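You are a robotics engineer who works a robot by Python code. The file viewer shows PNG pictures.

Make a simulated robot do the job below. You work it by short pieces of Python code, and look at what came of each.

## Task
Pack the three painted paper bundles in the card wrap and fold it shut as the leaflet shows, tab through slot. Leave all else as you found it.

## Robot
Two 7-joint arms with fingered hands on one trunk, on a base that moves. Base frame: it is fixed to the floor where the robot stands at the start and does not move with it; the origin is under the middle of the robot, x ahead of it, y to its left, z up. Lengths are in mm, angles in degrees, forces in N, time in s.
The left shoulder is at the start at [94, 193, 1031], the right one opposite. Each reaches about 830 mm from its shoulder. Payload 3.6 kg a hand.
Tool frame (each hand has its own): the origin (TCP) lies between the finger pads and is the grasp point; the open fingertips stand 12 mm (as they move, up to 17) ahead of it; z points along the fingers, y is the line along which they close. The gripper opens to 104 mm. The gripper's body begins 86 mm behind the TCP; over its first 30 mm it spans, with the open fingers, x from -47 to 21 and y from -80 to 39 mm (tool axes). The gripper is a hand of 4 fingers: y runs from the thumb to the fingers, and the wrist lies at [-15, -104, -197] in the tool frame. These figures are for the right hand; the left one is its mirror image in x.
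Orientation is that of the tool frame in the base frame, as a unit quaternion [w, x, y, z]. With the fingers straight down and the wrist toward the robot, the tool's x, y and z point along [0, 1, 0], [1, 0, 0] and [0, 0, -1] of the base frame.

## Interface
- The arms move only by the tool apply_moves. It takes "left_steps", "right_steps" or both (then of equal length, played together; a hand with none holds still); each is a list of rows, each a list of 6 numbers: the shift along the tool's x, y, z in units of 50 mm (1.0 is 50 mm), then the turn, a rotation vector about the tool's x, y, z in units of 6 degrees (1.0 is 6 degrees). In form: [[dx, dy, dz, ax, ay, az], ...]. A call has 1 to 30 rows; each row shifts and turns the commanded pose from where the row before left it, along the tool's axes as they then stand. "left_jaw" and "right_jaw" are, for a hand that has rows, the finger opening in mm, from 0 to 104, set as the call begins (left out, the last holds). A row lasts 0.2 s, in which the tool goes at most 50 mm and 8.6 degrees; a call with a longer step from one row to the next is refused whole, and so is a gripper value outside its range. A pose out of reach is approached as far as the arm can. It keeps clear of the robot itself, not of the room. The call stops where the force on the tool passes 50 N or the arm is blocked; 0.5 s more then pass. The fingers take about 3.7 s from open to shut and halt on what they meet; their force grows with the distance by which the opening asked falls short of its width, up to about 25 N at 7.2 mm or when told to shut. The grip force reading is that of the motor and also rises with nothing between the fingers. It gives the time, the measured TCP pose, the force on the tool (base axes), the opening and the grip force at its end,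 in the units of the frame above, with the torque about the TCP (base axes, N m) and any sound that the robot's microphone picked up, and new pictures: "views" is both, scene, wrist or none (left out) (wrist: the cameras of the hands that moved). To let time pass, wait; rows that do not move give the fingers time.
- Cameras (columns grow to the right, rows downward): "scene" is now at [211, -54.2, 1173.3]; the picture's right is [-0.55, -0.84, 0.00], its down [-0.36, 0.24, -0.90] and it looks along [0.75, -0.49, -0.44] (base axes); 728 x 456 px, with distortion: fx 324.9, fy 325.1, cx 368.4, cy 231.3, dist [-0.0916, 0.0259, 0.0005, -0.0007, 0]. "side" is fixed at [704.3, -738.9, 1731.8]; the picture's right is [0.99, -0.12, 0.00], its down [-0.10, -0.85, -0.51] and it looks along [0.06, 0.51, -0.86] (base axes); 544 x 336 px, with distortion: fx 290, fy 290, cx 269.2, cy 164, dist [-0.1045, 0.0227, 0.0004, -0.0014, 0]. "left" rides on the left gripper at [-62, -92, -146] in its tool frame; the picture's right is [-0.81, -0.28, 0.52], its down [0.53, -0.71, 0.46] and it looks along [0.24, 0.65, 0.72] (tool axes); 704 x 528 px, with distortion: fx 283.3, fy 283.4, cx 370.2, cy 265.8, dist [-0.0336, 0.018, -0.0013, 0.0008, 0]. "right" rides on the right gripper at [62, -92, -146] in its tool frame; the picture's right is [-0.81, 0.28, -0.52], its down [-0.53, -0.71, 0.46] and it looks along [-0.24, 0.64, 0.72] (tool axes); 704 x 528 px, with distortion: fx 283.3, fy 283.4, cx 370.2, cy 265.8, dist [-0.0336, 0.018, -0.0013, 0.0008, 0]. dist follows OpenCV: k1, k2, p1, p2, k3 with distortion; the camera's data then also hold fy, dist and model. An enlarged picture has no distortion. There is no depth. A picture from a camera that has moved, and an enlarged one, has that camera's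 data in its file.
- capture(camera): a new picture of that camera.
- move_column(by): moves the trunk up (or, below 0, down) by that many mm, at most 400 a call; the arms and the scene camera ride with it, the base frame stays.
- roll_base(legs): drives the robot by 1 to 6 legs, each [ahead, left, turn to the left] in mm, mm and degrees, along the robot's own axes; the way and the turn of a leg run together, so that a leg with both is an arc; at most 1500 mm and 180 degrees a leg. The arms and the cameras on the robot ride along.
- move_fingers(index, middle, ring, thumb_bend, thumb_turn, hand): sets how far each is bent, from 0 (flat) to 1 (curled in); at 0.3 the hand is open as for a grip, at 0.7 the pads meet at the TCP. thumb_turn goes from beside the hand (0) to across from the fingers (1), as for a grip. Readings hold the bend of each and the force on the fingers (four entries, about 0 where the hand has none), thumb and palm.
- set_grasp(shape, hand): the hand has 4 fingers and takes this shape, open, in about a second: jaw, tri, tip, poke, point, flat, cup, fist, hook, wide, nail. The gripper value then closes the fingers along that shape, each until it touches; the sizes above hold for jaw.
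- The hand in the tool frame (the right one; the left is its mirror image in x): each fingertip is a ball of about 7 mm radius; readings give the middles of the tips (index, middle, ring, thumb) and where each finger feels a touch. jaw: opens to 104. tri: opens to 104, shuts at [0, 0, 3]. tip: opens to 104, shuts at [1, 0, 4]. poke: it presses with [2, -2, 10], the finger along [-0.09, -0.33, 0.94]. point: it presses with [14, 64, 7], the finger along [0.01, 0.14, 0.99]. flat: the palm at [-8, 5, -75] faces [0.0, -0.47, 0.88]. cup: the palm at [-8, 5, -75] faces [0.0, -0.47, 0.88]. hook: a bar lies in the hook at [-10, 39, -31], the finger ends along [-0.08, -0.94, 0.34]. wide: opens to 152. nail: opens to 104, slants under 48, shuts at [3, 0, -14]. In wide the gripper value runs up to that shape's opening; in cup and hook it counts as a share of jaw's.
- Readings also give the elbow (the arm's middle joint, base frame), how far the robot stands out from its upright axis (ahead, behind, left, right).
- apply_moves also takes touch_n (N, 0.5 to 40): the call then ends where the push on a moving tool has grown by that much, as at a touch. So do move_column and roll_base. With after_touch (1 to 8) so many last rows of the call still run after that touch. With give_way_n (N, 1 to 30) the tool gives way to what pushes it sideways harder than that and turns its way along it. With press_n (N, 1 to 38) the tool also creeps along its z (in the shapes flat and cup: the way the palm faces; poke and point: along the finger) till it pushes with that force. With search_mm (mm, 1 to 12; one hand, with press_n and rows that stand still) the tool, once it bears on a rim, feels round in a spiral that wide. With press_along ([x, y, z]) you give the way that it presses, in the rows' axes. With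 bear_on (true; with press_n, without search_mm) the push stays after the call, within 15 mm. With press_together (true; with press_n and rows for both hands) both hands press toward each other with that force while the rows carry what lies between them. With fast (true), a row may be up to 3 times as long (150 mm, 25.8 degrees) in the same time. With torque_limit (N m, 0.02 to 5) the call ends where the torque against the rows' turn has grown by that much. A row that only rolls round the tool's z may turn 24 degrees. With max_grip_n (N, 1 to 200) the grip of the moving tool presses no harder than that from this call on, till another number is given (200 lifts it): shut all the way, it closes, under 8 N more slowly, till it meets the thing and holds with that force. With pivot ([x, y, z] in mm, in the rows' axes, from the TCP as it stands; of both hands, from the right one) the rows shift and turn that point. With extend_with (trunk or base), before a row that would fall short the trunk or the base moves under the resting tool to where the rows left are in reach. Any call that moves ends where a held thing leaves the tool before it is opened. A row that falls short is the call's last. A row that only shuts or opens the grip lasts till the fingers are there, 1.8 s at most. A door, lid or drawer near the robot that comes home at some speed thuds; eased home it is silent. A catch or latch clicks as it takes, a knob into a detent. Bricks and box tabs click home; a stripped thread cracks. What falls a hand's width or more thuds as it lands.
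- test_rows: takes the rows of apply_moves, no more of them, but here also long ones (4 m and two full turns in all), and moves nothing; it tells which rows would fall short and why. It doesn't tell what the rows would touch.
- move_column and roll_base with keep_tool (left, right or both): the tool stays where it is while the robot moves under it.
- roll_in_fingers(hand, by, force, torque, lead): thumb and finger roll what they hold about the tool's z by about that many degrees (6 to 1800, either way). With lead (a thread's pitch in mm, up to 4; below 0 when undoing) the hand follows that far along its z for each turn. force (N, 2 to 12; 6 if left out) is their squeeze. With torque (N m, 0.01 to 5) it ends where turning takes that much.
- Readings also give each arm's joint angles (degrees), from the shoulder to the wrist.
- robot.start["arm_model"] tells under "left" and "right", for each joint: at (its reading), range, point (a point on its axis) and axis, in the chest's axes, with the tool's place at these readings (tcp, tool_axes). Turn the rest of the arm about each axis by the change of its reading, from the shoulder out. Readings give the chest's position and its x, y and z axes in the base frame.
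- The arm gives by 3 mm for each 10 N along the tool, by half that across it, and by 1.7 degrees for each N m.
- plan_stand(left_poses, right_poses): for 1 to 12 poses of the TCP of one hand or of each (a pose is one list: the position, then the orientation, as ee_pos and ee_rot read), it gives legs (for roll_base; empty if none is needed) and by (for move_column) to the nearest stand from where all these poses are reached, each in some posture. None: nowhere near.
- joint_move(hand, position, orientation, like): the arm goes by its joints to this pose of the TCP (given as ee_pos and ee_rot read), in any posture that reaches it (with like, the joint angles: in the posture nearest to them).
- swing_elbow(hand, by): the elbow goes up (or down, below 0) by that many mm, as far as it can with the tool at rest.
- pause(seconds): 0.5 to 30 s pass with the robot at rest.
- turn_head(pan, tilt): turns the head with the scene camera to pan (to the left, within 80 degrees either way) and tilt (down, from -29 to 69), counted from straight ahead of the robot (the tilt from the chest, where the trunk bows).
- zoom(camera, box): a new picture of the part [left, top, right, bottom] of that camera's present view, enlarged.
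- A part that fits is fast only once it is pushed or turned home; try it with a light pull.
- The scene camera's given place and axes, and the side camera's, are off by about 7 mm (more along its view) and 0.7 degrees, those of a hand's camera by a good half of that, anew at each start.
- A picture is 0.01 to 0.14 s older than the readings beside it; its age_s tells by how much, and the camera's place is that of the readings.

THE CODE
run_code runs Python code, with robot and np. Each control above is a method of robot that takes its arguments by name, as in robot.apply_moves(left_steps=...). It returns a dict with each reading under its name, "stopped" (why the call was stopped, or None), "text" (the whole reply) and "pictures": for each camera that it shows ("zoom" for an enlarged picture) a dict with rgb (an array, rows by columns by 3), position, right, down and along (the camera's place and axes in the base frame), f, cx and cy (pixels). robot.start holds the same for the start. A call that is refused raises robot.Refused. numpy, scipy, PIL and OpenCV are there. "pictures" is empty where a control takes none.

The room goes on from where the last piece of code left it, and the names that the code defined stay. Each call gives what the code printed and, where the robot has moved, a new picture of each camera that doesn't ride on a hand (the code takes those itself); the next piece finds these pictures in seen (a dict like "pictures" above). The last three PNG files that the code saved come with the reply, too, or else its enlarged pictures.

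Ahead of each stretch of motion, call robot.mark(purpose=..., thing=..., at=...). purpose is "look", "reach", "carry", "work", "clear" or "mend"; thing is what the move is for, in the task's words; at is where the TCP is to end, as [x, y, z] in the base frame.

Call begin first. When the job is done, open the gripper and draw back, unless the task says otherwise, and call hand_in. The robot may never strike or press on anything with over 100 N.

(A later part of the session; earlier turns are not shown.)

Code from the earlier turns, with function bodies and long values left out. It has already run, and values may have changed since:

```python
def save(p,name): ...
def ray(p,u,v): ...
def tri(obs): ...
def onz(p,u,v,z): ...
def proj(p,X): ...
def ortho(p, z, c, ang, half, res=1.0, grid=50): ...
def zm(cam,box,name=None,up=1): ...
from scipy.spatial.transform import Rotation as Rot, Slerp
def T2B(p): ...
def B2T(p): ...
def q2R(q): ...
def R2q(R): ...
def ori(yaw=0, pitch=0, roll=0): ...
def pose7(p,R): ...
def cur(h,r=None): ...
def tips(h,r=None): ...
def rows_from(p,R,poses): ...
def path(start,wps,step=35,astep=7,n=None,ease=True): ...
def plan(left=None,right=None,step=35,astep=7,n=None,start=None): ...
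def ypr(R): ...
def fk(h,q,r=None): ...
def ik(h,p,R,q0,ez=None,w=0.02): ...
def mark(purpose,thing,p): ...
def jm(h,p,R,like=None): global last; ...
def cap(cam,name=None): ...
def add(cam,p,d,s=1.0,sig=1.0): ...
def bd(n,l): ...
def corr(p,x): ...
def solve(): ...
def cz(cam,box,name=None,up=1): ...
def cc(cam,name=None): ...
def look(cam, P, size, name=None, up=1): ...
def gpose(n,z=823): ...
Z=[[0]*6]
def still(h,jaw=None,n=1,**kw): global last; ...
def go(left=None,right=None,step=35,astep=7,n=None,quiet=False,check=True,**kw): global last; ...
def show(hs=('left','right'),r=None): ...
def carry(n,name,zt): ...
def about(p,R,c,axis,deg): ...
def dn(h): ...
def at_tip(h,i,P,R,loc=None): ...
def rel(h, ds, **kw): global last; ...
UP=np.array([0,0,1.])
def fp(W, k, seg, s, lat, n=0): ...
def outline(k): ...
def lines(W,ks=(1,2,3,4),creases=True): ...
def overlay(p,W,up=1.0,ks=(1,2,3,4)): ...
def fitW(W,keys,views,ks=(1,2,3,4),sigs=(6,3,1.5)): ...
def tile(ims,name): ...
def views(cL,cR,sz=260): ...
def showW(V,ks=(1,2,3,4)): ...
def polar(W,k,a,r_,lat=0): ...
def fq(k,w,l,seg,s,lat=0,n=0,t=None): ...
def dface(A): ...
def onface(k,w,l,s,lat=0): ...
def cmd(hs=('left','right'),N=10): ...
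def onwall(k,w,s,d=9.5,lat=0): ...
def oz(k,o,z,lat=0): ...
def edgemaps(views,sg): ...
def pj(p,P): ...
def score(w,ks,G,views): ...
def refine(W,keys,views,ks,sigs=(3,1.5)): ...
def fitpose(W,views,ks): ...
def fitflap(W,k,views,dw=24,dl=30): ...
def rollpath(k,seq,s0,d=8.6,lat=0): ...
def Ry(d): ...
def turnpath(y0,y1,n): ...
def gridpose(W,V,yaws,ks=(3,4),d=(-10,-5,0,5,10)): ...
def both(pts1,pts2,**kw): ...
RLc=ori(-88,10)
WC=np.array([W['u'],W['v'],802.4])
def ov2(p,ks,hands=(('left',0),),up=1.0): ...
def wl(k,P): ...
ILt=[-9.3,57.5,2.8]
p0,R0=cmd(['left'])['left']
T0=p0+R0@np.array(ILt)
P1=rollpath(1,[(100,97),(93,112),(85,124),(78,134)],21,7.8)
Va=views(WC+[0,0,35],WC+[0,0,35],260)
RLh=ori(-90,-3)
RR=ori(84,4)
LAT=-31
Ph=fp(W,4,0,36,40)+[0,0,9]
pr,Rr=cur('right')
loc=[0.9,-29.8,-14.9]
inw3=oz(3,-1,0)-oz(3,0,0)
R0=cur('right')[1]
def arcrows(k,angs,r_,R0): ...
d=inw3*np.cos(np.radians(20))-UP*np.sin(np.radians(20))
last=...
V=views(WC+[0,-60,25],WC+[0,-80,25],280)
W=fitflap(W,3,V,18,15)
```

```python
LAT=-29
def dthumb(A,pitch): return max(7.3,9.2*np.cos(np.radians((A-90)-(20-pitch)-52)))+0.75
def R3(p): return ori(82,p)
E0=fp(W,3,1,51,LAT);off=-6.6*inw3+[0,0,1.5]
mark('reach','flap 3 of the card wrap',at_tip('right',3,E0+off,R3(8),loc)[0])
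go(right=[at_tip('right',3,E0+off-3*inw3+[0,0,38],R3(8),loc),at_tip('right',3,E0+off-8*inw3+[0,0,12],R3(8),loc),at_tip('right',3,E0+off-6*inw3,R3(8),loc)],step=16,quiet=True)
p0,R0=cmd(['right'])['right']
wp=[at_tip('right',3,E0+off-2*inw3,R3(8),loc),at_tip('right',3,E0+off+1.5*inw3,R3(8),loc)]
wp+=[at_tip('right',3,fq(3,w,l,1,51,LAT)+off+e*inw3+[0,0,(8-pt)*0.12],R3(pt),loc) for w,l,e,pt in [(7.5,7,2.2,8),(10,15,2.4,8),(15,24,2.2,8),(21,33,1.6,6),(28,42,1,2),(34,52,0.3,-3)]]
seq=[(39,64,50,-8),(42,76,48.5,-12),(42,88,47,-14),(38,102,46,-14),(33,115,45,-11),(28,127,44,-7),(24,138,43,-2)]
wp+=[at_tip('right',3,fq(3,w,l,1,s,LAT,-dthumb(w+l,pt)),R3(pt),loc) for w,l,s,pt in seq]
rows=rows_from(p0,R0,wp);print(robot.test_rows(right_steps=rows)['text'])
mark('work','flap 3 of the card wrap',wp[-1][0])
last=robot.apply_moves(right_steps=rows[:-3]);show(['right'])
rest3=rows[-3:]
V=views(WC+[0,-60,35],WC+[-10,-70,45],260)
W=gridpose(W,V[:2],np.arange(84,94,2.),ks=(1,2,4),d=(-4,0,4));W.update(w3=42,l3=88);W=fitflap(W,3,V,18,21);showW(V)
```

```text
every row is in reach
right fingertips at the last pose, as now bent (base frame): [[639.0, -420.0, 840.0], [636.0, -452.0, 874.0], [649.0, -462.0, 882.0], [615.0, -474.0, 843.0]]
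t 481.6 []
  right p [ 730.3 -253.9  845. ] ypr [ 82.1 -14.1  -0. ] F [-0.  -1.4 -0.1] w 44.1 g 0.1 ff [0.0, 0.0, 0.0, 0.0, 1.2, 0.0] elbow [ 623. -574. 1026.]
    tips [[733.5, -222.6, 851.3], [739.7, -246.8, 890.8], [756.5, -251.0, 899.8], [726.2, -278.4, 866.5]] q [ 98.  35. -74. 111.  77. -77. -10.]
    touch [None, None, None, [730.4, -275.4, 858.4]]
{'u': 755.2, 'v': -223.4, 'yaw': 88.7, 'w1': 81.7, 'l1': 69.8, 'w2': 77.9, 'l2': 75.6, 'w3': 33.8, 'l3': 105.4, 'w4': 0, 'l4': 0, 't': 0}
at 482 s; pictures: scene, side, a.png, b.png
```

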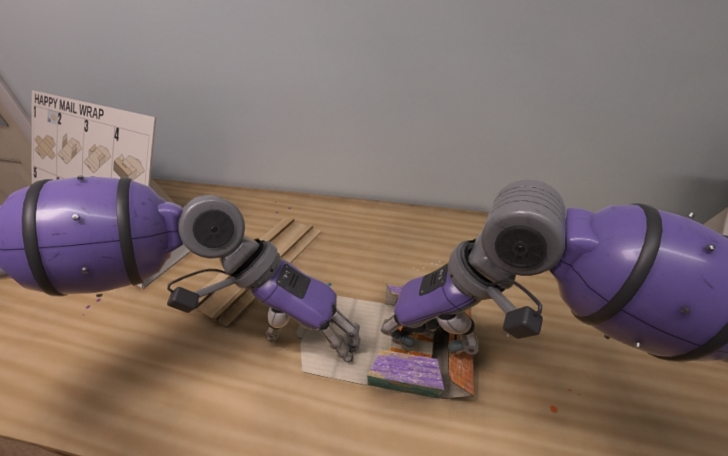

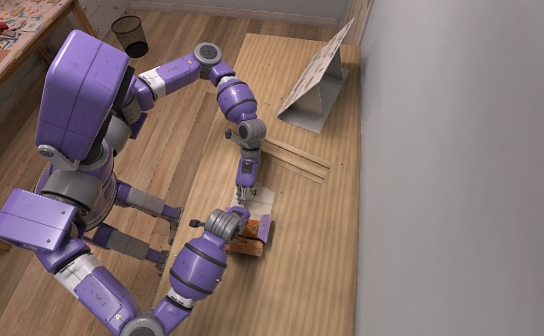

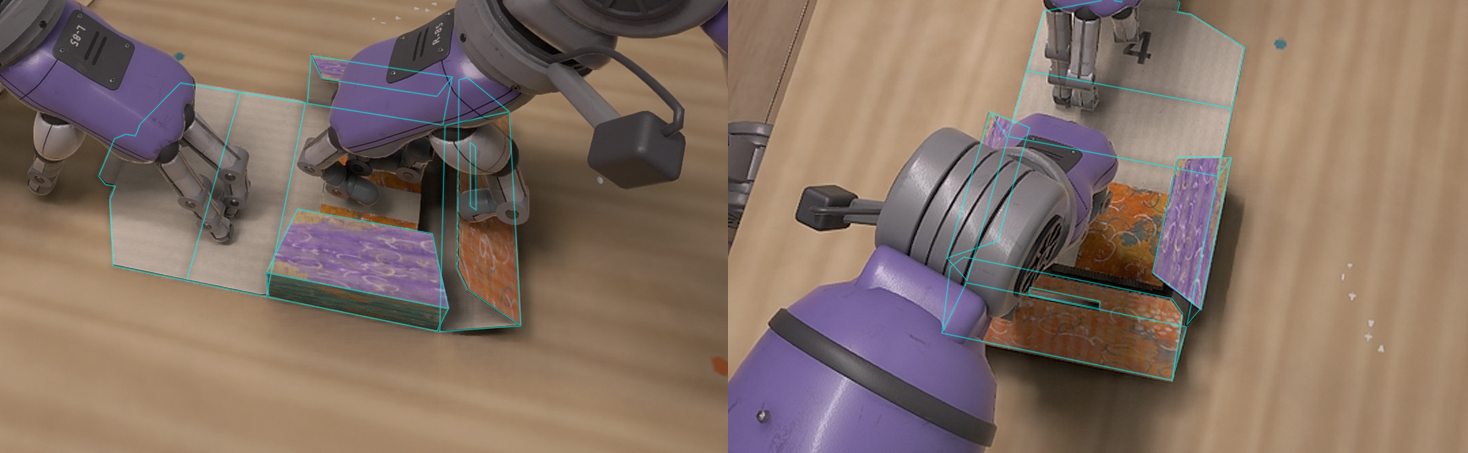

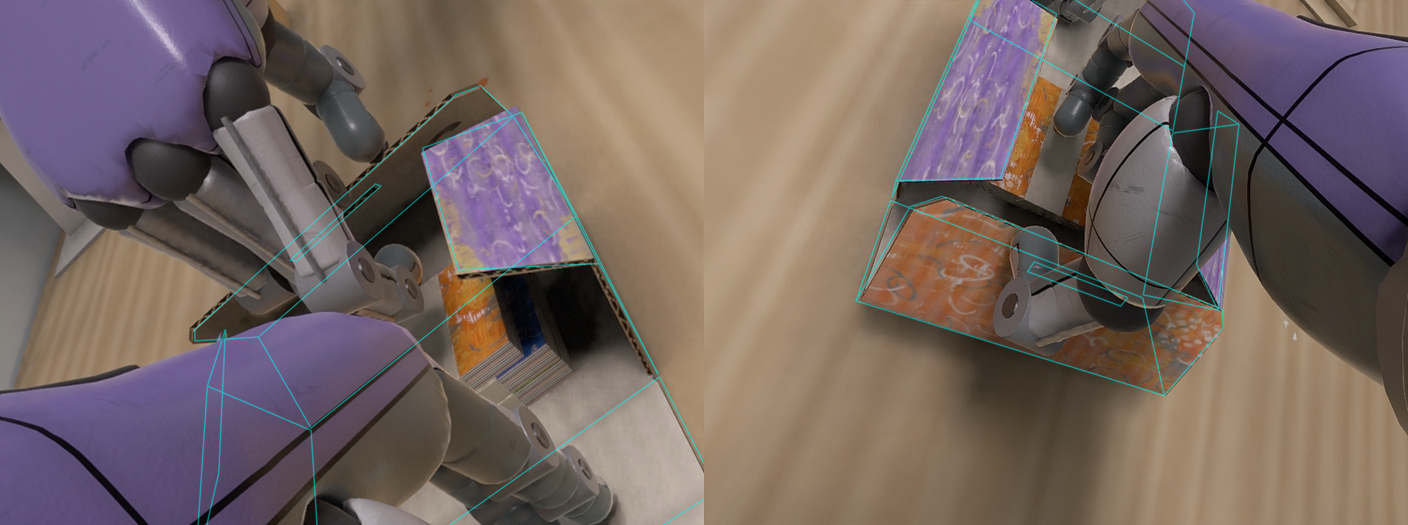

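```python
last=robot.apply_moves(right_steps=rest3+Z*20);show(['right'])
Va=views(WC+[0,-60,35],WC+[-10,-70,35],260)
mark('clear','flap 3 of the card wrap',at_tip('right',3,oz(3,62,58,LAT),R3(12),loc)[0])
go(right=[at_tip('right',3,fq(3,24,l,1,s,LAT,-9),R3(pt),loc) for l,s,pt in [(122,44,0),(105,45,4),(88,46,8),(72,46,10)]]+[at_tip('right',3,oz(3,62,58,LAT),R3(12),loc)],step=11)
V=views(WC+[0,-60,35],WC+[-10,-90,35],260)
W.update(w3=21,l3=139);W=fitflap(W,3,Va,12,12);print(W);tile([overlay(p,W) for p in (Va[0],Va[3])],'c.png')
W=gridpose(W,V[:2],np.arange(84,94,2.),ks=(1,2,4),d=(-4,0,4));W.update(w3=16,l3=82);W=fitflap(W,3,V,12,15);showW(V)
```

```text
t 487.0 []
  right p [ 730.7 -250.1  827.4] ypr [82.1 -2.2  0.1] F [-0.2 -0.4  1. ] w 44.6 g 0.1 ff [0.0, 0.0, 0.1, 0.0, 1.2, 0.0] elbow [ 592. -603. 1002.]
    tips [[733.7, -220.7, 840.1], [738.8, -252.4, 874.0], [755.5, -258.4, 882.3], [725.6, -279.5, 843.3]] q [ 90.  40. -70. 112.  78. -64. -17.]
    touch [None, None, None, [729.5, -275.3, 835.5]]
t 488.8 []
  right p [ 728.3 -304.6  850.8] ypr [82.1 12.2 -0.2] F [ 0.2  0.9 -0.1] w 44.6 g 0.0 ff [0.0, 0.0, 0.0, 0.0, 0.1, 0.0] elbow [ 531. -662. 1013.]
    tips [[730.6, -279.3, 870.4], [734.6, -318.4, 895.6], [751.0, -326.4, 902.8], [722.8, -337.0, 858.7]] q [ 82.  56. -62. 115.  96. -52. -38.]
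{'u': 755.2, 'v': -223.4, 'yaw': 88.7, 'w1': 81.7, 'l1': 69.8, 'w2': 77.9, 'l2': 75.6, 'w3': 17.6, 'l3': 137.7, 'w4': 0, 'l4': 0, 't': 0}
{'u': 755.3, 'v': -223.5, 'yaw': 88.7, 'w1': 81.7, 'l1': 69.8, 'w2': 77.9, 'l2': 75.6, 'w3': 15.5, 'l3': 78.9, 'w4': 0, 'l4': 0, 't': 0}
at 489 s; pictures: scene, side, c.png, a.png, b.png
```

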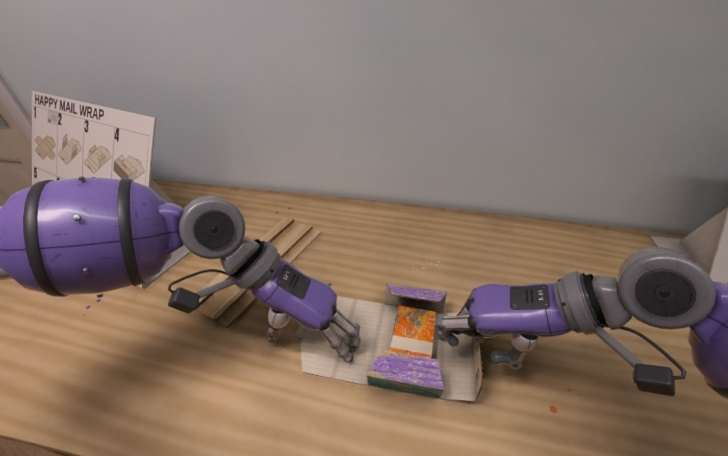

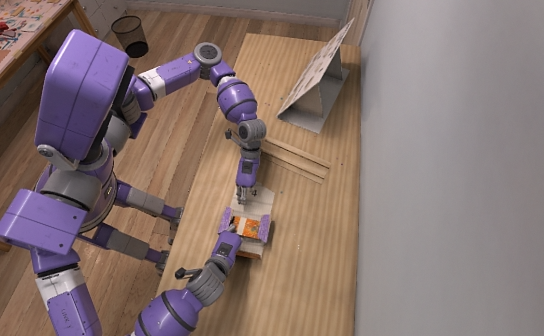

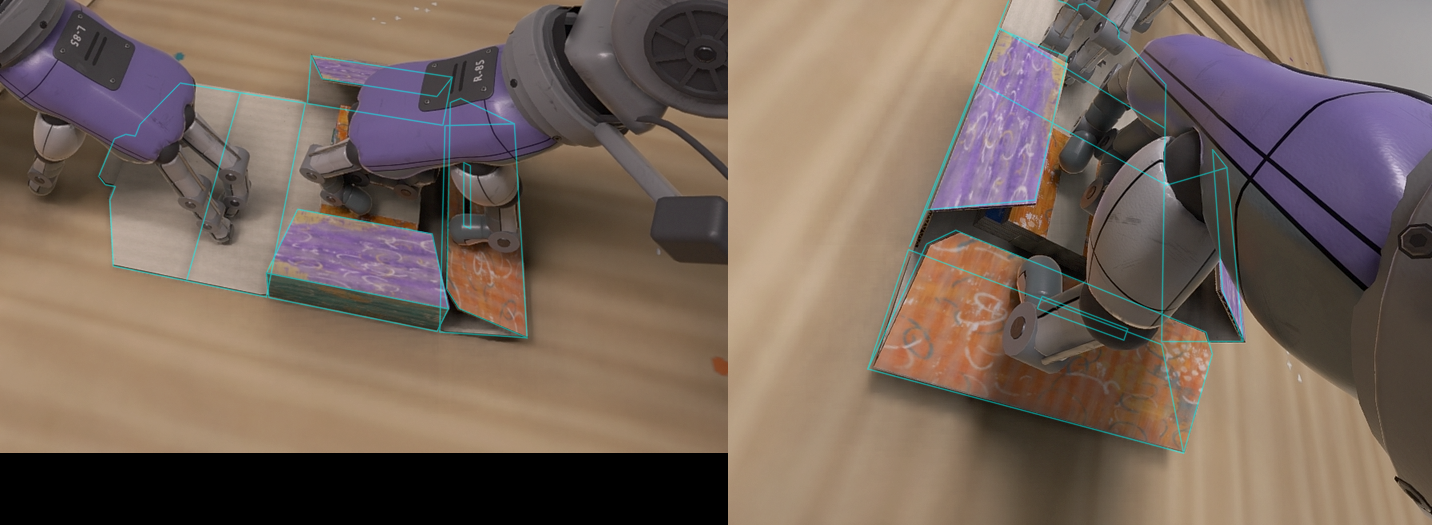

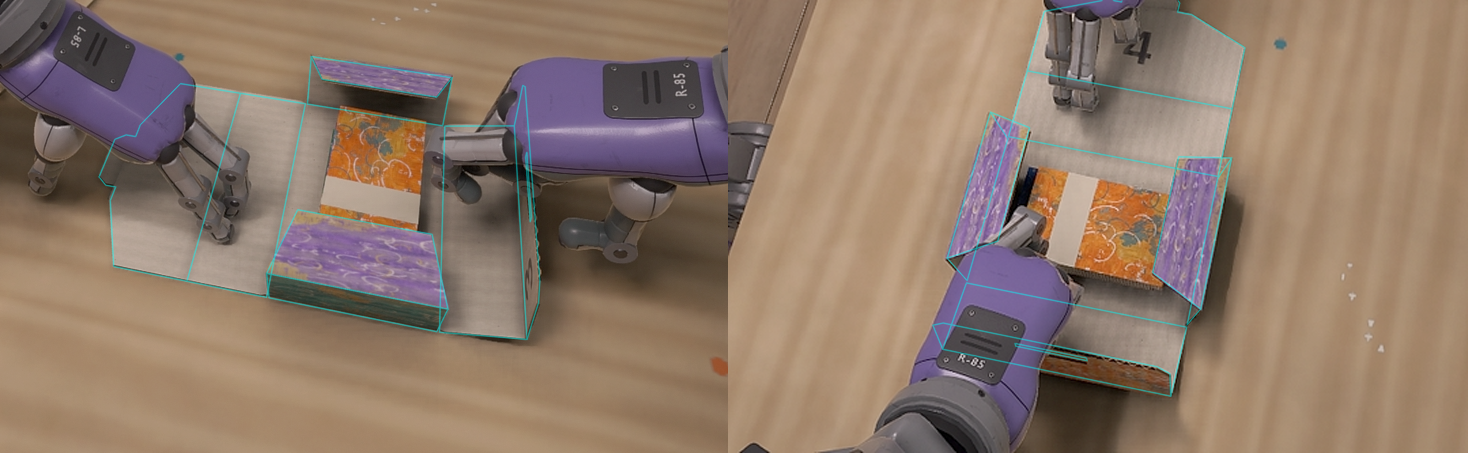

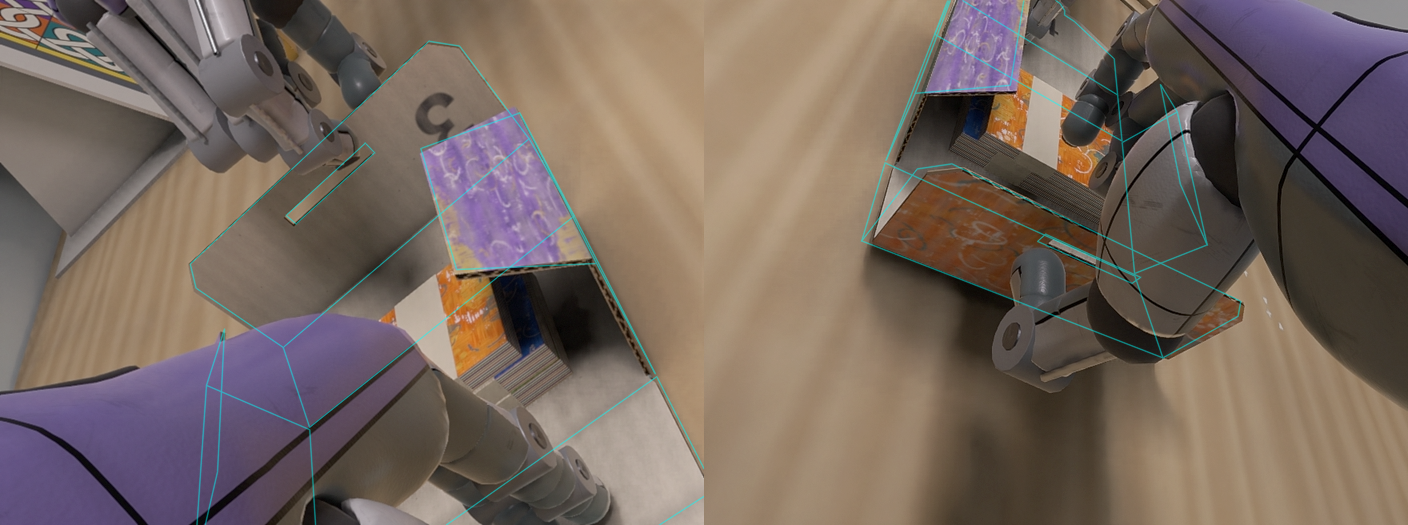

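```python
TRs=[0.4,-60.2,1.6]
def Rx(d): return Rot.from_euler('x',d,degrees=True).as_matrix()
C0=fq(3,15.5,80,1,13,0,-8)
mark('reach','flap 3 of the card wrap',at_tip('right',3,C0,ori(84,32),TRs)[0])
go(right=[at_tip('right',3,oz(3,78,36,-12),ori(83,24),TRs),at_tip('right',3,C0-7*inw3,ori(84,32),TRs)],right_jaw=104,n=10)
print(last['right_fingertips'])
p0,R0=cmd(['right'])['right']
seq=[(15.5,80,13,8.6,84,32,0),(16,90,11.6,7,84,32,0),(19,101,10,6.1,84,31,0),(26,102,9.5,6,84,27,0),(34,101,9.1,6,84,22,0),(43,99,8.8,6,84,17,0),(52,97,8.4,6,80,13,0),(60,96,7.9,6,72,10,0),(66,95,7.5,6,64,8,0),(71,94,7,6,56,6,1),(76,94,6.5,6,48,4,2),(80,93,6,6,40,3,4),(83,92,5.5,6,32,2,6),(86,91,5,6,24.5,1,9),(88,90,4.5,6,17,0,12),(90,90,4,6,10,-1,15)]
wp3=[at_tip('right',3,fq(3,w,l,1,s,0,-d),Rx(ro)@ori(y,pt),TRs) for w,l,s,d,y,pt,ro in seq]
rows=plan(right=wp3,step=8,astep=6,start={'right':(p0,R0)});print(len(rows['right_steps']),robot.test_rows(**rows)['text'])
mark('work','flap 3 of the card wrap',wp3[-1][0])
last=robot.apply_moves(right_steps=rows_from(p0,R0,wp3[:7]));show(['right'])
V=views(WC+[0,-40,45],WC+[-10,-50,45],260)
W=gridpose(W,V[:2],np.arange(84,94,2.),ks=(1,2,4),d=(-4,0,4));W.update(w3=48,l3=98);W=fitflap(W,3,V,18,18);showW(V)
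T=tips('right')[3];print('s',(T-fp(W,3,1,0,0))@(fp(W,3,1,1,0)-fp(W,3,1,0,0)))
```

```text
t 491.2 []
  right p [ 758.7 -283.6  859.9] ypr [83.9 31.7 -0. ] F [-0.1 -0.   0.4] w 95.8 g 0.2 ff [0.0, 0.0, 0.0, 0.0, 0.0, 0.0] elbow [ 518. -649.  974.]
    tips [[763.9, -234.0, 887.4], [764.1, -311.3, 897.9], [780.5, -320.8, 902.8], [752.2, -332.9, 828.2]] q [ 70.  51. -51. 104. 118. -48. -65.]
[[0.1, 56.9, 2.8], [-8.3, -3.0, -46.5], [-25.6, -7.0, -54.7], [1.3, -59.0, 0.8]]
18 every row is in reach
right fingertips at the last pose, as now bent (base frame): [[762.0, -487.0, 856.0], [699.0, -501.0, 901.0], [693.0, -518.0, 904.0], [647.0, -473.0, 855.0]]
t 497.4 []
  right p [ 764.1 -240.4  862.9] ypr [80.  12.6 -0.1] F [-0.  -1.4  0.8] w 96.9 g 0.0 ff [0.1, 0.1, 0.0, 0.0, 1.1, 0.0] elbow [ 578. -617. 1007.]
    tips [[773.8, -185.1, 872.6], [770.0, -254.8, 907.6], [786.0, -263.4, 914.8], [753.9, -295.8, 848.7]] q [ 89.  44. -67. 109.  90. -51. -28.]
    touch [None, None, None, [755.3, -291.7, 843.3]]
{'u': 755.3, 'v': -223.6, 'yaw': 88.7, 'w1': 81.7, 'l1': 69.8, 'w2': 77.9, 'l2': 75.6, 'w3': 25.7, 'l3': 112.8, 'w4': 0, 'l4': 0, 't': 0}
s 32.78277631461772
at 498 s; pictures: scene, side, a.png, b.png
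```

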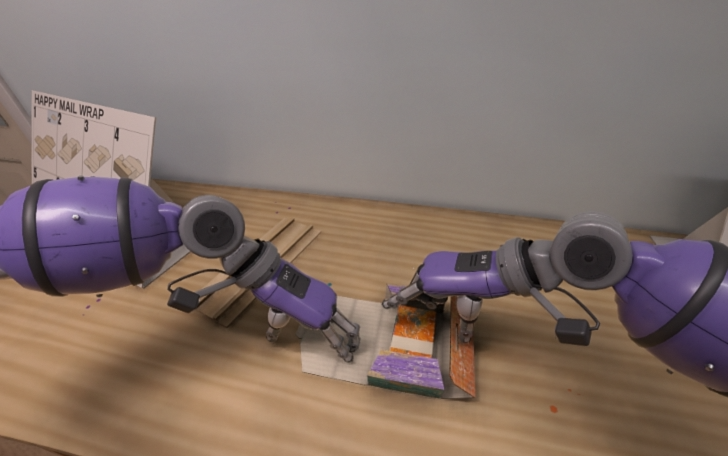

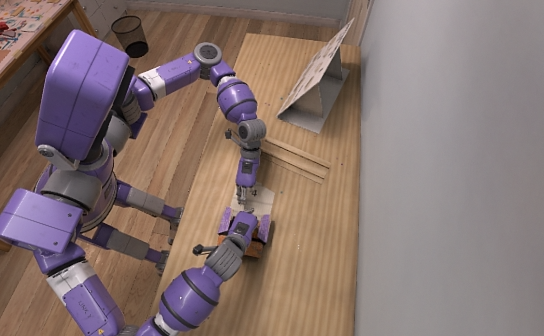

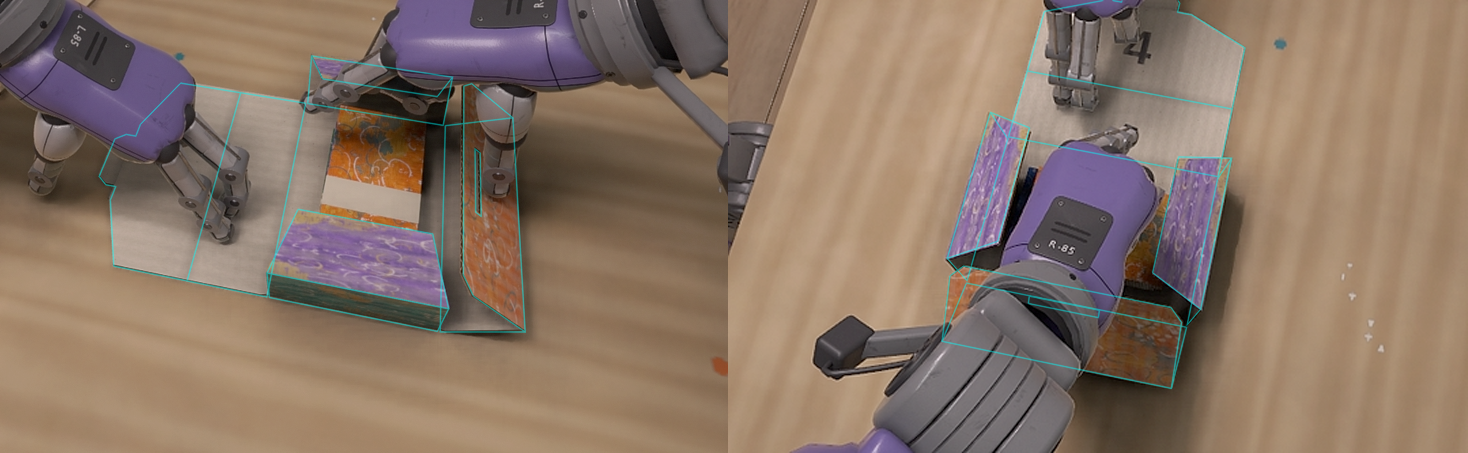

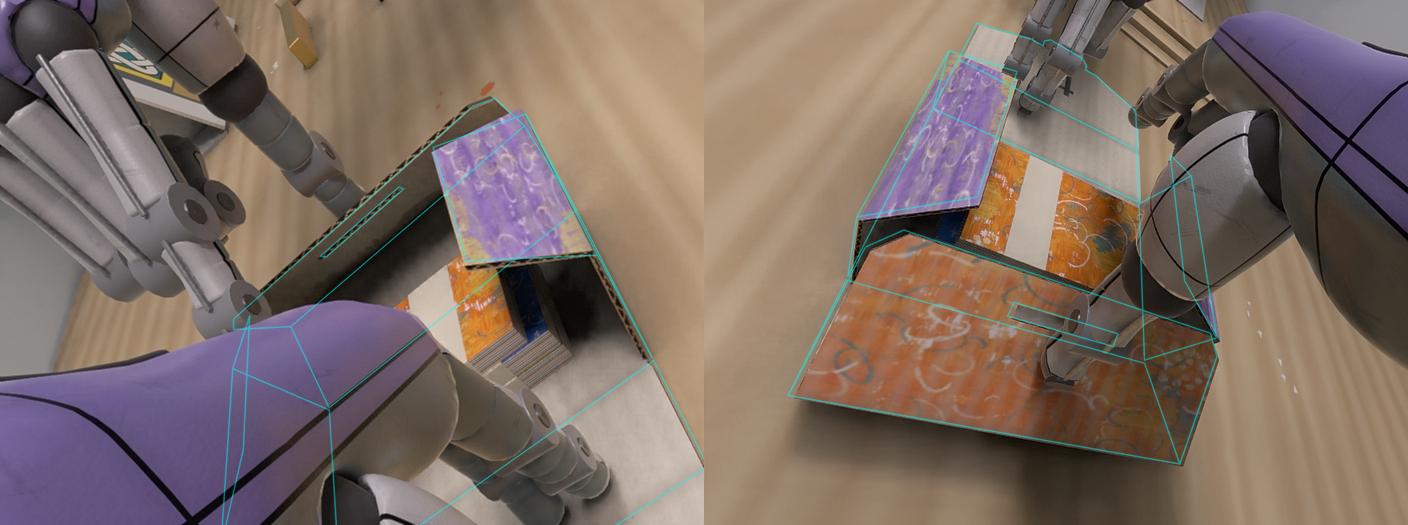

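```python
V=views(oz(4,40,10),oz(3,20,25),260)
showW(V)
show()
tile([cc('scene')['rgb'],cc('side')['rgb']],'c.png')
```

```text
{'u': 755.3, 'v': -223.6, 'yaw': 88.7, 'w1': 81.7, 'l1': 69.8, 'w2': 77.9, 'l2': 75.6, 'w3': 25.7, 'l3': 112.8, 'w4': 0, 'l4': 0, 't': 0}
t 497.4 []
  left p [726.1 -80.6 815.6] ypr [-89.9  -1.7   0.7] F [-1.7  1.6 11.2] w 103.6 g 0.1 ff [0.1, 11.3, 0.0, 0.0, 0.0, 0.1] elbow [ 548.  224. 1091.]
    tips [[716.6, -140.2, 810.1], [734.6, -139.6, 810.1], [750.2, -74.9, 870.4], [725.6, -21.2, 815.4]] q [112.  60. -99. 111. 106. -49. -51.]
    touch [None, [733.8, -142.1, 802.1], None, None]
  right p [ 764.1 -240.4  862.9] ypr [80.  12.6 -0.1] F [-0.  -1.4  0.8] w 96.9 g 0.0 ff [0.1, 0.1, 0.0, 0.0, 1.1, 0.0] elbow [ 578. -617. 1007.]
    tips [[773.8, -185.1, 872.6], [770.0, -254.8, 907.6], [786.0, -263.4, 914.8], [753.9, -295.8, 848.7]] q [ 89.  44. -67. 109.  90. -51. -28.]
    touch [None, None, None, [755.3, -291.7, 843.3]]
at 498 s; pictures: a.png, b.png, c.png
```

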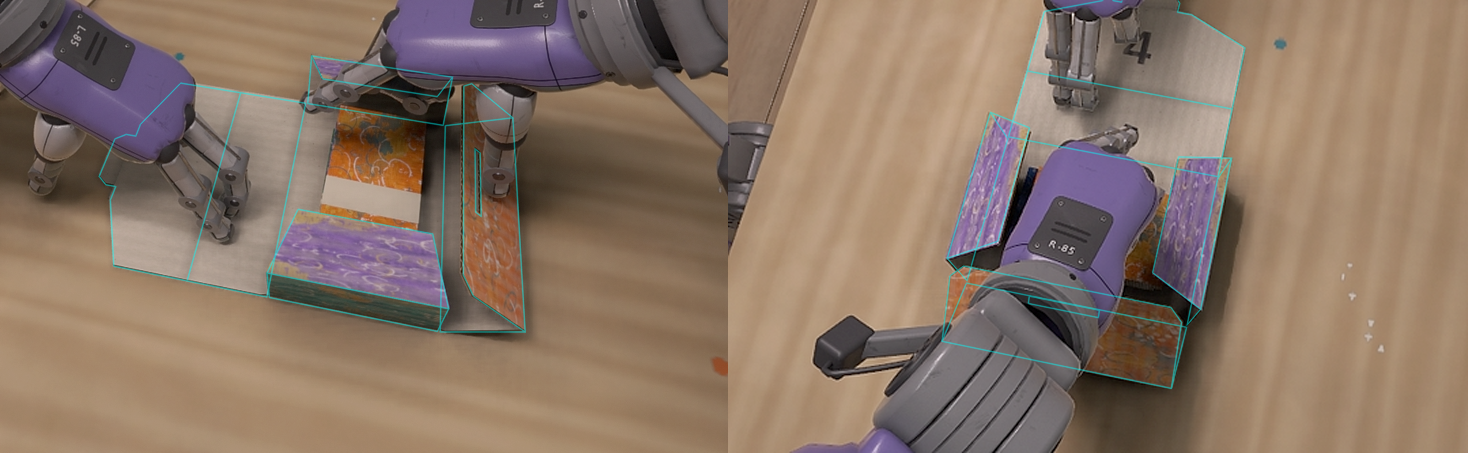

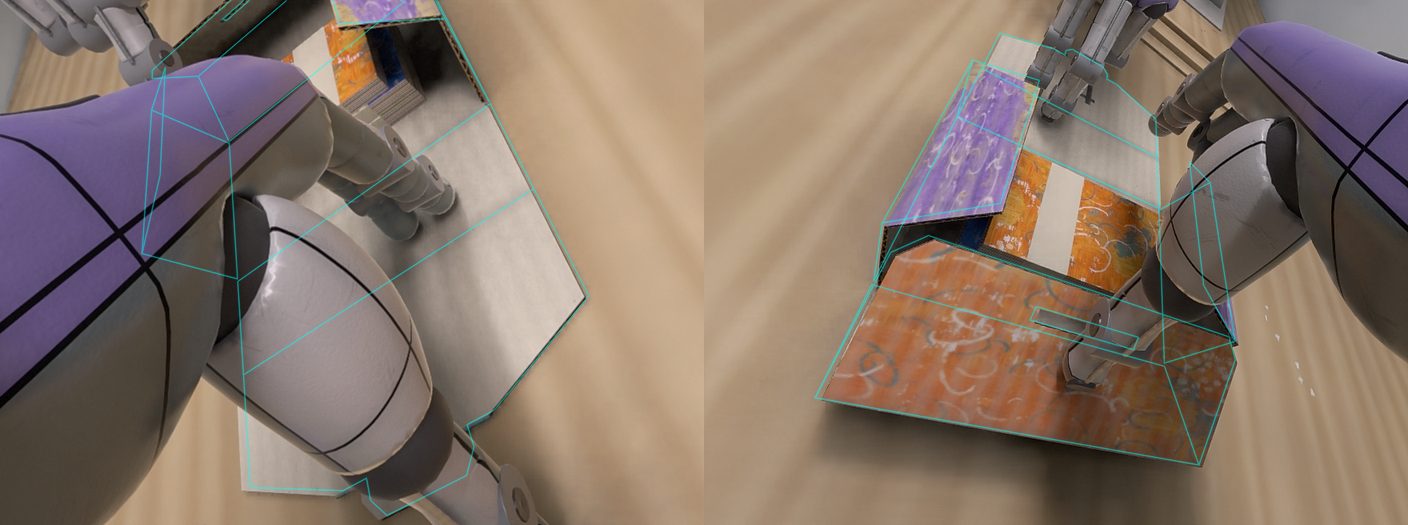

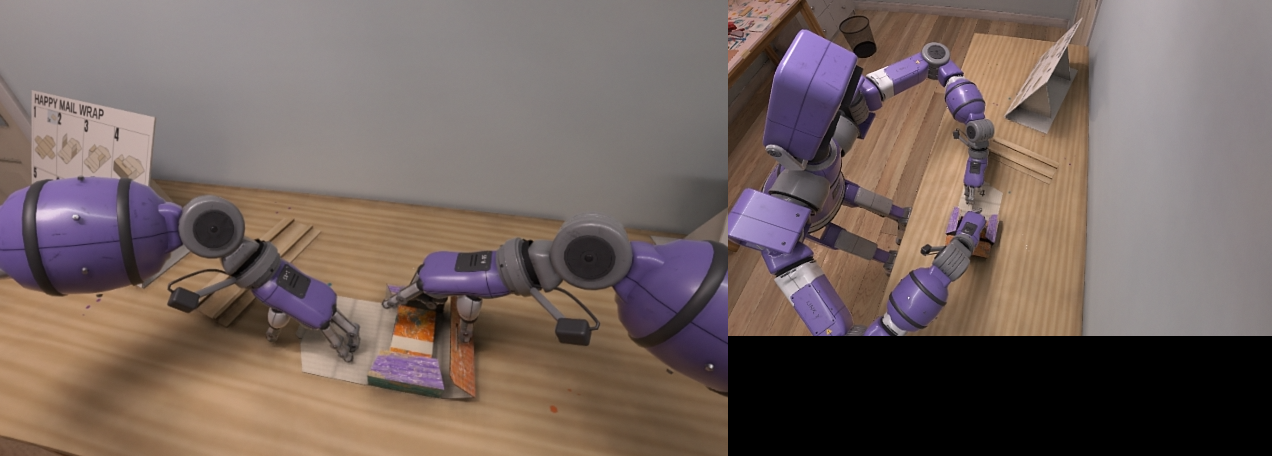

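```python
print(last['right_fingertips'], [l for l in last['text'].split('\n') if 'bend' in l])
T0=wl(3,tips('right')[3]);print(T0)
for yaw in (88.7,80):
  for pt in (45,52):
    way=[at_tip('right',3,oz(3,38,52,-3),ori(82,20),TRs),at_tip('right',3,oz(3,56,44,-6),ori(yaw,32),TRs),at_tip('right',3,oz(3,62,24,-8),ori(yaw,pt-3),TRs),at_tip('right',3,oz(3,58,9.5,-8),ori(yaw,pt),TRs)]
    way+=[at_tip('right',3,onwall(3,w,41,8,-8),ori(yaw,pt),TRs) for w in (30,50,78)]
    way+=[at_tip('right',3,onwall(3,90,38,8,-8),ori(yaw,pt),[0,-17,3])]
    rows=plan(right=way)
    print(yaw,pt,robot.test_rows(**rows)['text'][:600])
```

```text
[[0.1, 56.9, 2.8], [-8.3, -3.0, -46.5], [-25.6, -7.0, -54.7], [0.4, -58.0, 1.5]] ['left_bend: [0.3, 0.3, 0.95, 0.3, 0.97]', 'right_bend: [0.31, 0.93, 0.95, 0.34, 0.97]']
[22.2 47.   0.3]
88.7 45 every row is in reach
right fingertips at the last pose, as now bent (base frame): [[650.0, -434.0, 892.0], [635.0, -510.0, 885.0], [647.0, -523.0, 888.0], [625.0, -512.0, 811.0]]
88.7 52 every row is in reach
right fingertips at the last pose, as now bent (base frame): [[648.0, -440.0, 898.0], [633.0, -515.0, 881.0], [646.0, -529.0, 883.0], [626.0, -508.0, 807.0]]
80 45 every row is in reach
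right fingertips at the last pose, as now bent (base frame): [[657.0, -437.0, 892.0], [631.0, -510.0, 885.0], [641.0, -525.0, 887.0], [621.0, -510.0, 810.0]]
80 52 every row is in reach
right fingertips at the last pose, as now bent (base frame): [[654.0, -443.0, 898.0], [628.0, -515.0, 881.0], [639.0, -530.0, 883.0], [622.0, -507.0, 807.0]]
at 498 s; pictures: scene, side
```

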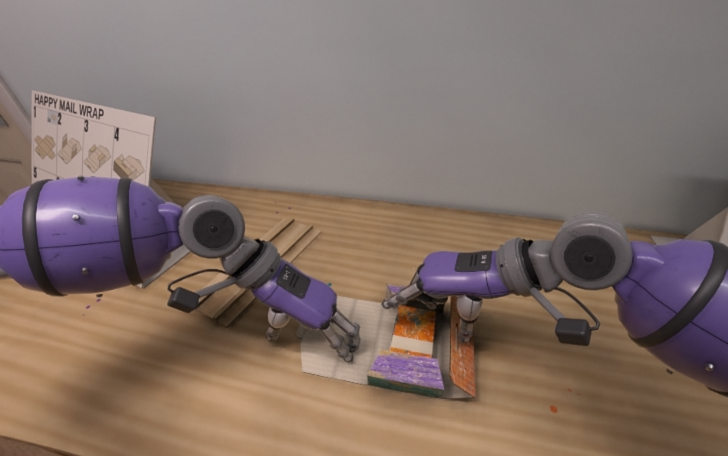

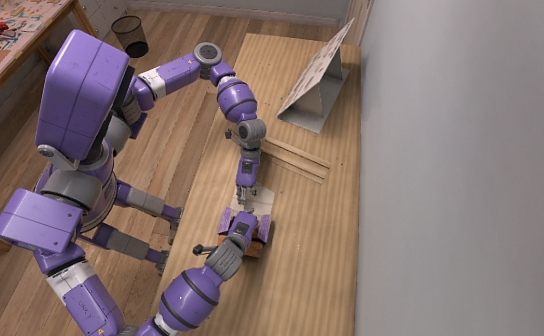

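```python
R45=ori(88.7,45)
way=[at_tip('right',3,oz(3,38,52,-3),ori(82,20),TRs),at_tip('right',3,oz(3,57,44,-6),ori(86,30),TRs),at_tip('right',3,oz(3,63,26,-8),ori(88.7,41),TRs),at_tip('right',3,oz(3,60,11,-8),R45,TRs)]
mark('reach','flap 3 of the card wrap',way[-1][0])
last=robot.set_grasp(shape='jaw',hand='right');show(['right'])
go(right=way,step=14,astep=5,max_grip_n=25)
V=views(oz(3,0,20),oz(3,30,25),220)
W['w3']=17;W['l3']=82
W=fitflap(W,3,V,12,15)
showW(V);print(wl(3,tips('right')[3]),last['right_fingertips'])
```

```text
t 498.7 []
  right p [ 764.2 -240.7  862.8] ypr [79.9 12.9 -0.1] F [ 0.1 -0.5  1. ] w 99.0 g 0.1 ff [0.1, 0.0, 0.1, 0.1, 0.7, 0.1] elbow [ 582. -616. 1008.]
    tips [[768.3, -182.5, 872.5], [784.2, -192.1, 869.9], [798.8, -197.4, 872.6], [753.9, -298.3, 848.6]] q [ 89.  44. -67. 109.  90. -51. -28.]
    touch [None, None, None, [755.8, -293.7, 843.4]]
t 500.6 []
  right p [ 745.8 -292.8  855.3] ypr [89.2 45.  -0.6] F [-0.4 -0.2  0.1] w 99.9 g 0.1 ff [0.0, 0.0, 0.0, 0.0, 0.0, 0.0] elbow [ 497. -639.  946.]
    tips [[740.3, -248.7, 894.3], [757.8, -248.8, 894.0], [773.4, -251.0, 897.0], [745.4, -333.6, 811.6]] q [ 62.  49. -44.  96. 136. -56. -87.]
{'u': 755.3, 'v': -223.6, 'yaw': 88.7, 'w1': 81.7, 'l1': 69.8, 'w2': 77.9, 'l2': 75.6, 'w3': 15.5, 'l3': 79.2, 'w4': 0, 'l4': 0, 't': 0}
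[60.2  9.9 -7.4] [[6.2, 58.7, 3.5], [-11.3, 58.6, 4.1], [-26.9, 59.3, 0.7], [-0.1, -59.7, 2.0]]
at 501 s; pictures: scene, side, a.png, b.png
```

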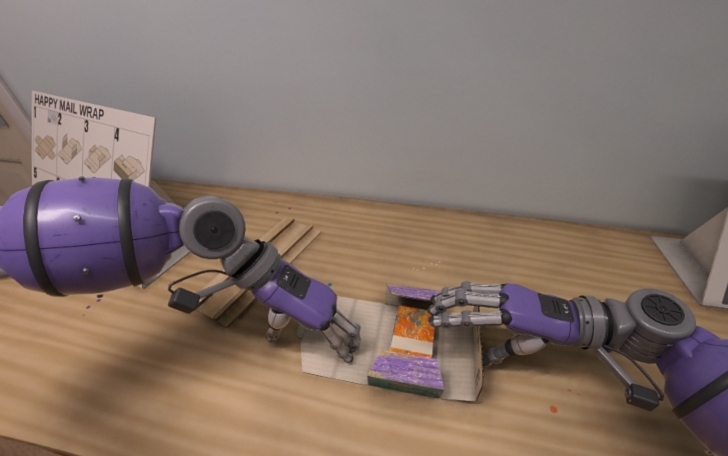

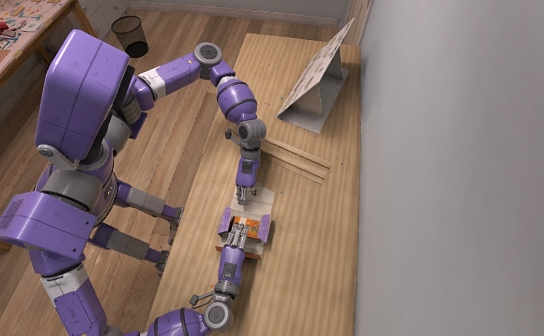

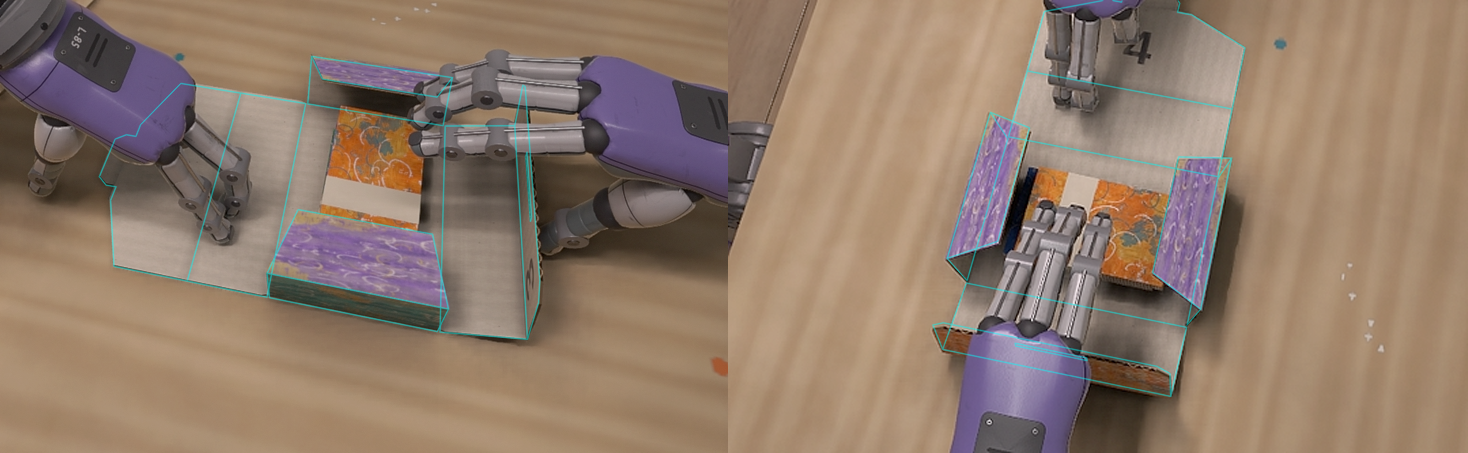

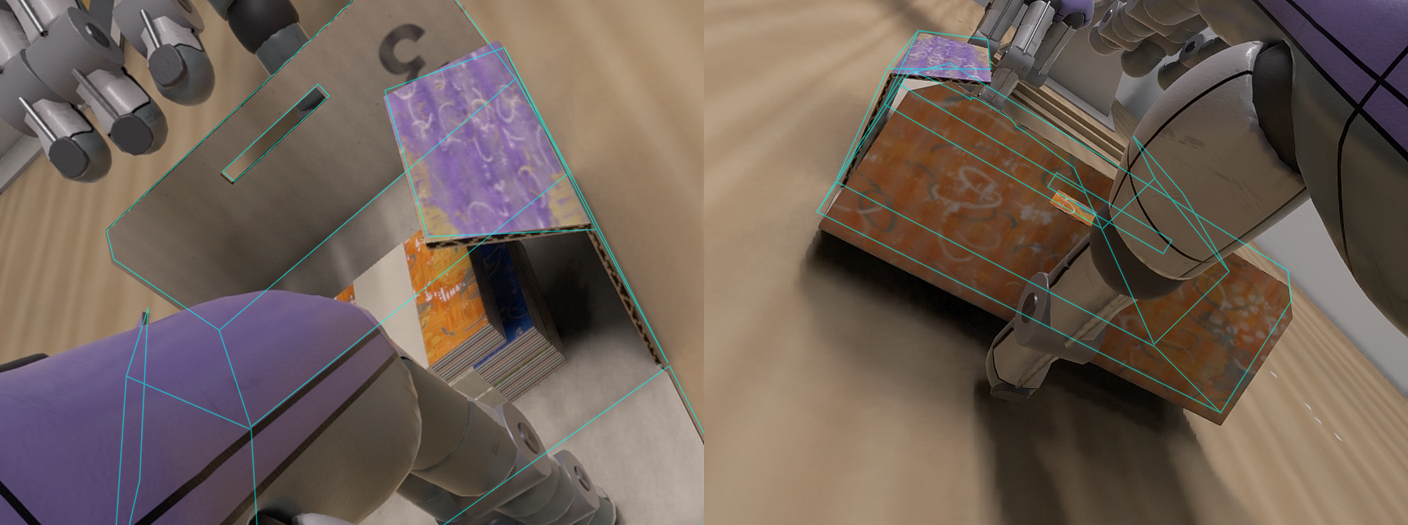

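```python
TJ=lambda w:np.array([0,-(w/2+7.7),2+2.5*np.sin(np.pi*min(1,(104-w)/104))+(104-w)/104])
pts=[(56,8.8),(53.5,8.8),(51.5,10.5),(49.5,14),(46.5,17.5),(42,20.5),(36,23.5)]
poses=[at_tip('right',3,oz(3,o,z,-8),R45,TJ(104)) for o,z in pts]+[at_tip('right',3,onwall(3,52,42,7.8,-8),R45,TJ(104))]
poses2=[at_tip('right',3,onwall(3,w,41,7.8,-8),R45,TJ(j)) for w,j in zip((57,62,67,72,77),(99,93,87,81,76))]
mark('work','flap 3 of the card wrap',poses2[-1][0])
c=cmd(['right'])['right']
last=robot.apply_moves(right_steps=rows_from(*c,poses),touch_n=7);show(['right'])
if not last['stopped']:
    V=views(oz(3,0,30),oz(3,20,35),220)
    W['w3']=52;W['l3']=80
    W=fitflap(W,3,V,12,15)
    showW(V);print(wl(3,tips('right')[3]))
```

```text
t 502.8 []
  right p [ 745.7 -265.5  874. ] ypr [88.6 44.9  0.1] F [-0.3 -2.9  0.5] w 97.3 g 0.1 ff [0.0, 0.0, 0.0, 0.0, 2.1, 0.1] elbow [ 515. -630.  949.]
    tips [[740.6, -221.3, 912.9], [758.1, -221.4, 912.4], [773.6, -223.6, 915.3], [744.9, -304.1, 832.1]] q [ 64.  47. -46.  99. 133. -53. -81.]
    touch [None, None, None, [743.3, -305.8, 847.2]]
{'u': 755.3, 'v': -223.6, 'yaw': 88.7, 'w1': 81.7, 'l1': 69.8, 'w2': 77.9, 'l2': 75.6, 'w3': 60.0, 'l3': 90.9, 'w4': 0, 'l4': 0, 't': 0}
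[30.7 30.4 -8.6]
at 503 s; pictures: scene, side, a.png, b.png
```

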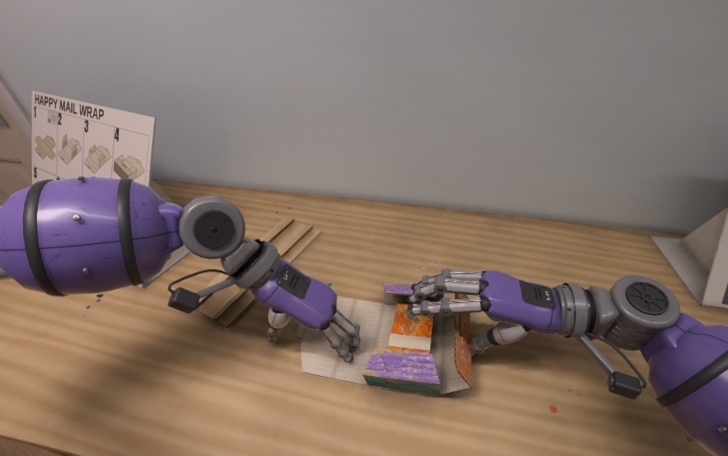

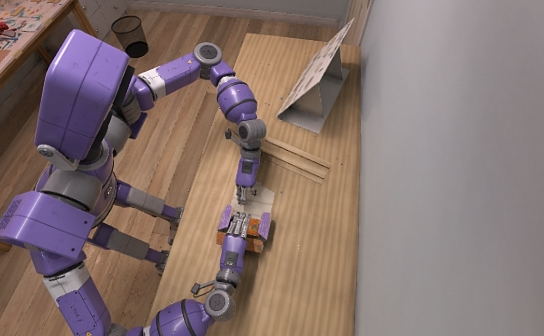

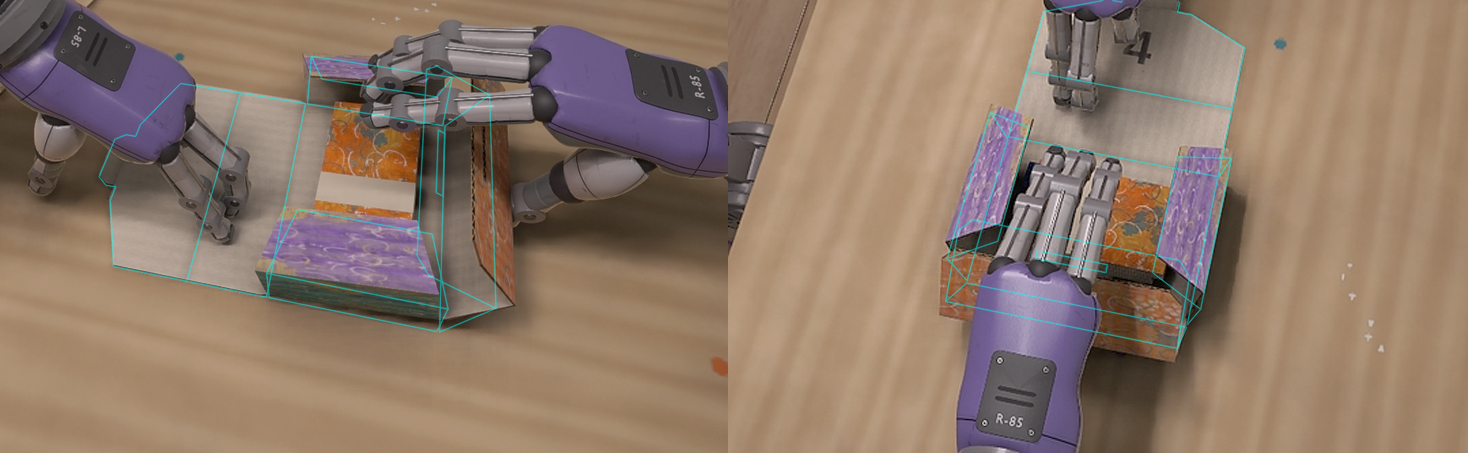

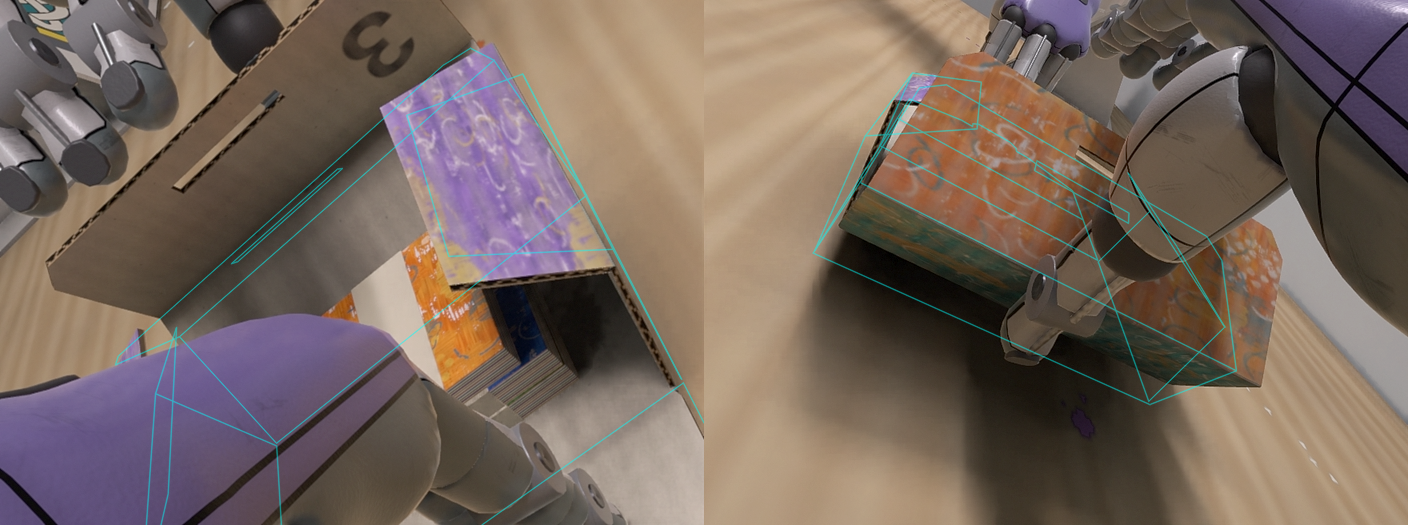

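```python
fp0=fp
def fp(W,k,seg,s,lat,n=0):
    P=fp0(W,k,seg,s,lat,n)
    b=W.get('b',0)
    if k==4 or not b: return P
    o=fp0(W,4,0,0,0);ax=fp0(W,4,0,0,1)-o
    return o+Rot.from_rotvec(ax*b,degrees=True).as_matrix()@(P-o)
def fq(k,w,l,seg,s,lat=0,n=0,t=None):
    x=dict(W);x['w%d'%k]=w;x['l%d'%k]=l
    if t is not None: x['t']=t
    return fp0(x,k,seg,s,lat,n)
print(fp({**W,'b':7},3,0,0,0))
G=edgemaps(V[:3],3.5)
best=max((score({**W,'b':b,'w3':w,'l3':l},(1,2,3),G,V[:3]),b,w,l) for b in (3,5,7,9,11) for w in range(30,56,3) for l in (76,80,84))
print(best)
W=refine({**W,'b':best[1],'w3':best[2],'l3':best[3]},['b','w3','l3'],V[:3],(1,2,3),(3,))
showW(V)
print(wl(3,fp(W,3,0,47,-8)),wl(3,tips('right')[3]))
tile([look('scene',fp(W,3,0,47,-8),90)['rgb'],look('right',fp(W,3,0,47,-8),80)['rgb']],'c.png')
```

```text
[ 754.2 -272.8  813.9]
(np.float64(243.30787353701612), 9, 33, 84)
{'u': 755.3, 'v': -223.6, 'yaw': 88.7, 'w1': 81.7, 'l1': 69.8, 'w2': 77.9, 'l2': 75.6, 'w3': 34.7, 'l3': 82.2, 'w4': 0, 'l4': 0, 't': 0, 'b': 8.1}
[33.5 46.  -8. ] [30.7 30.4 -8.6]
at 503 s; pictures: a.png, b.png, c.png
```

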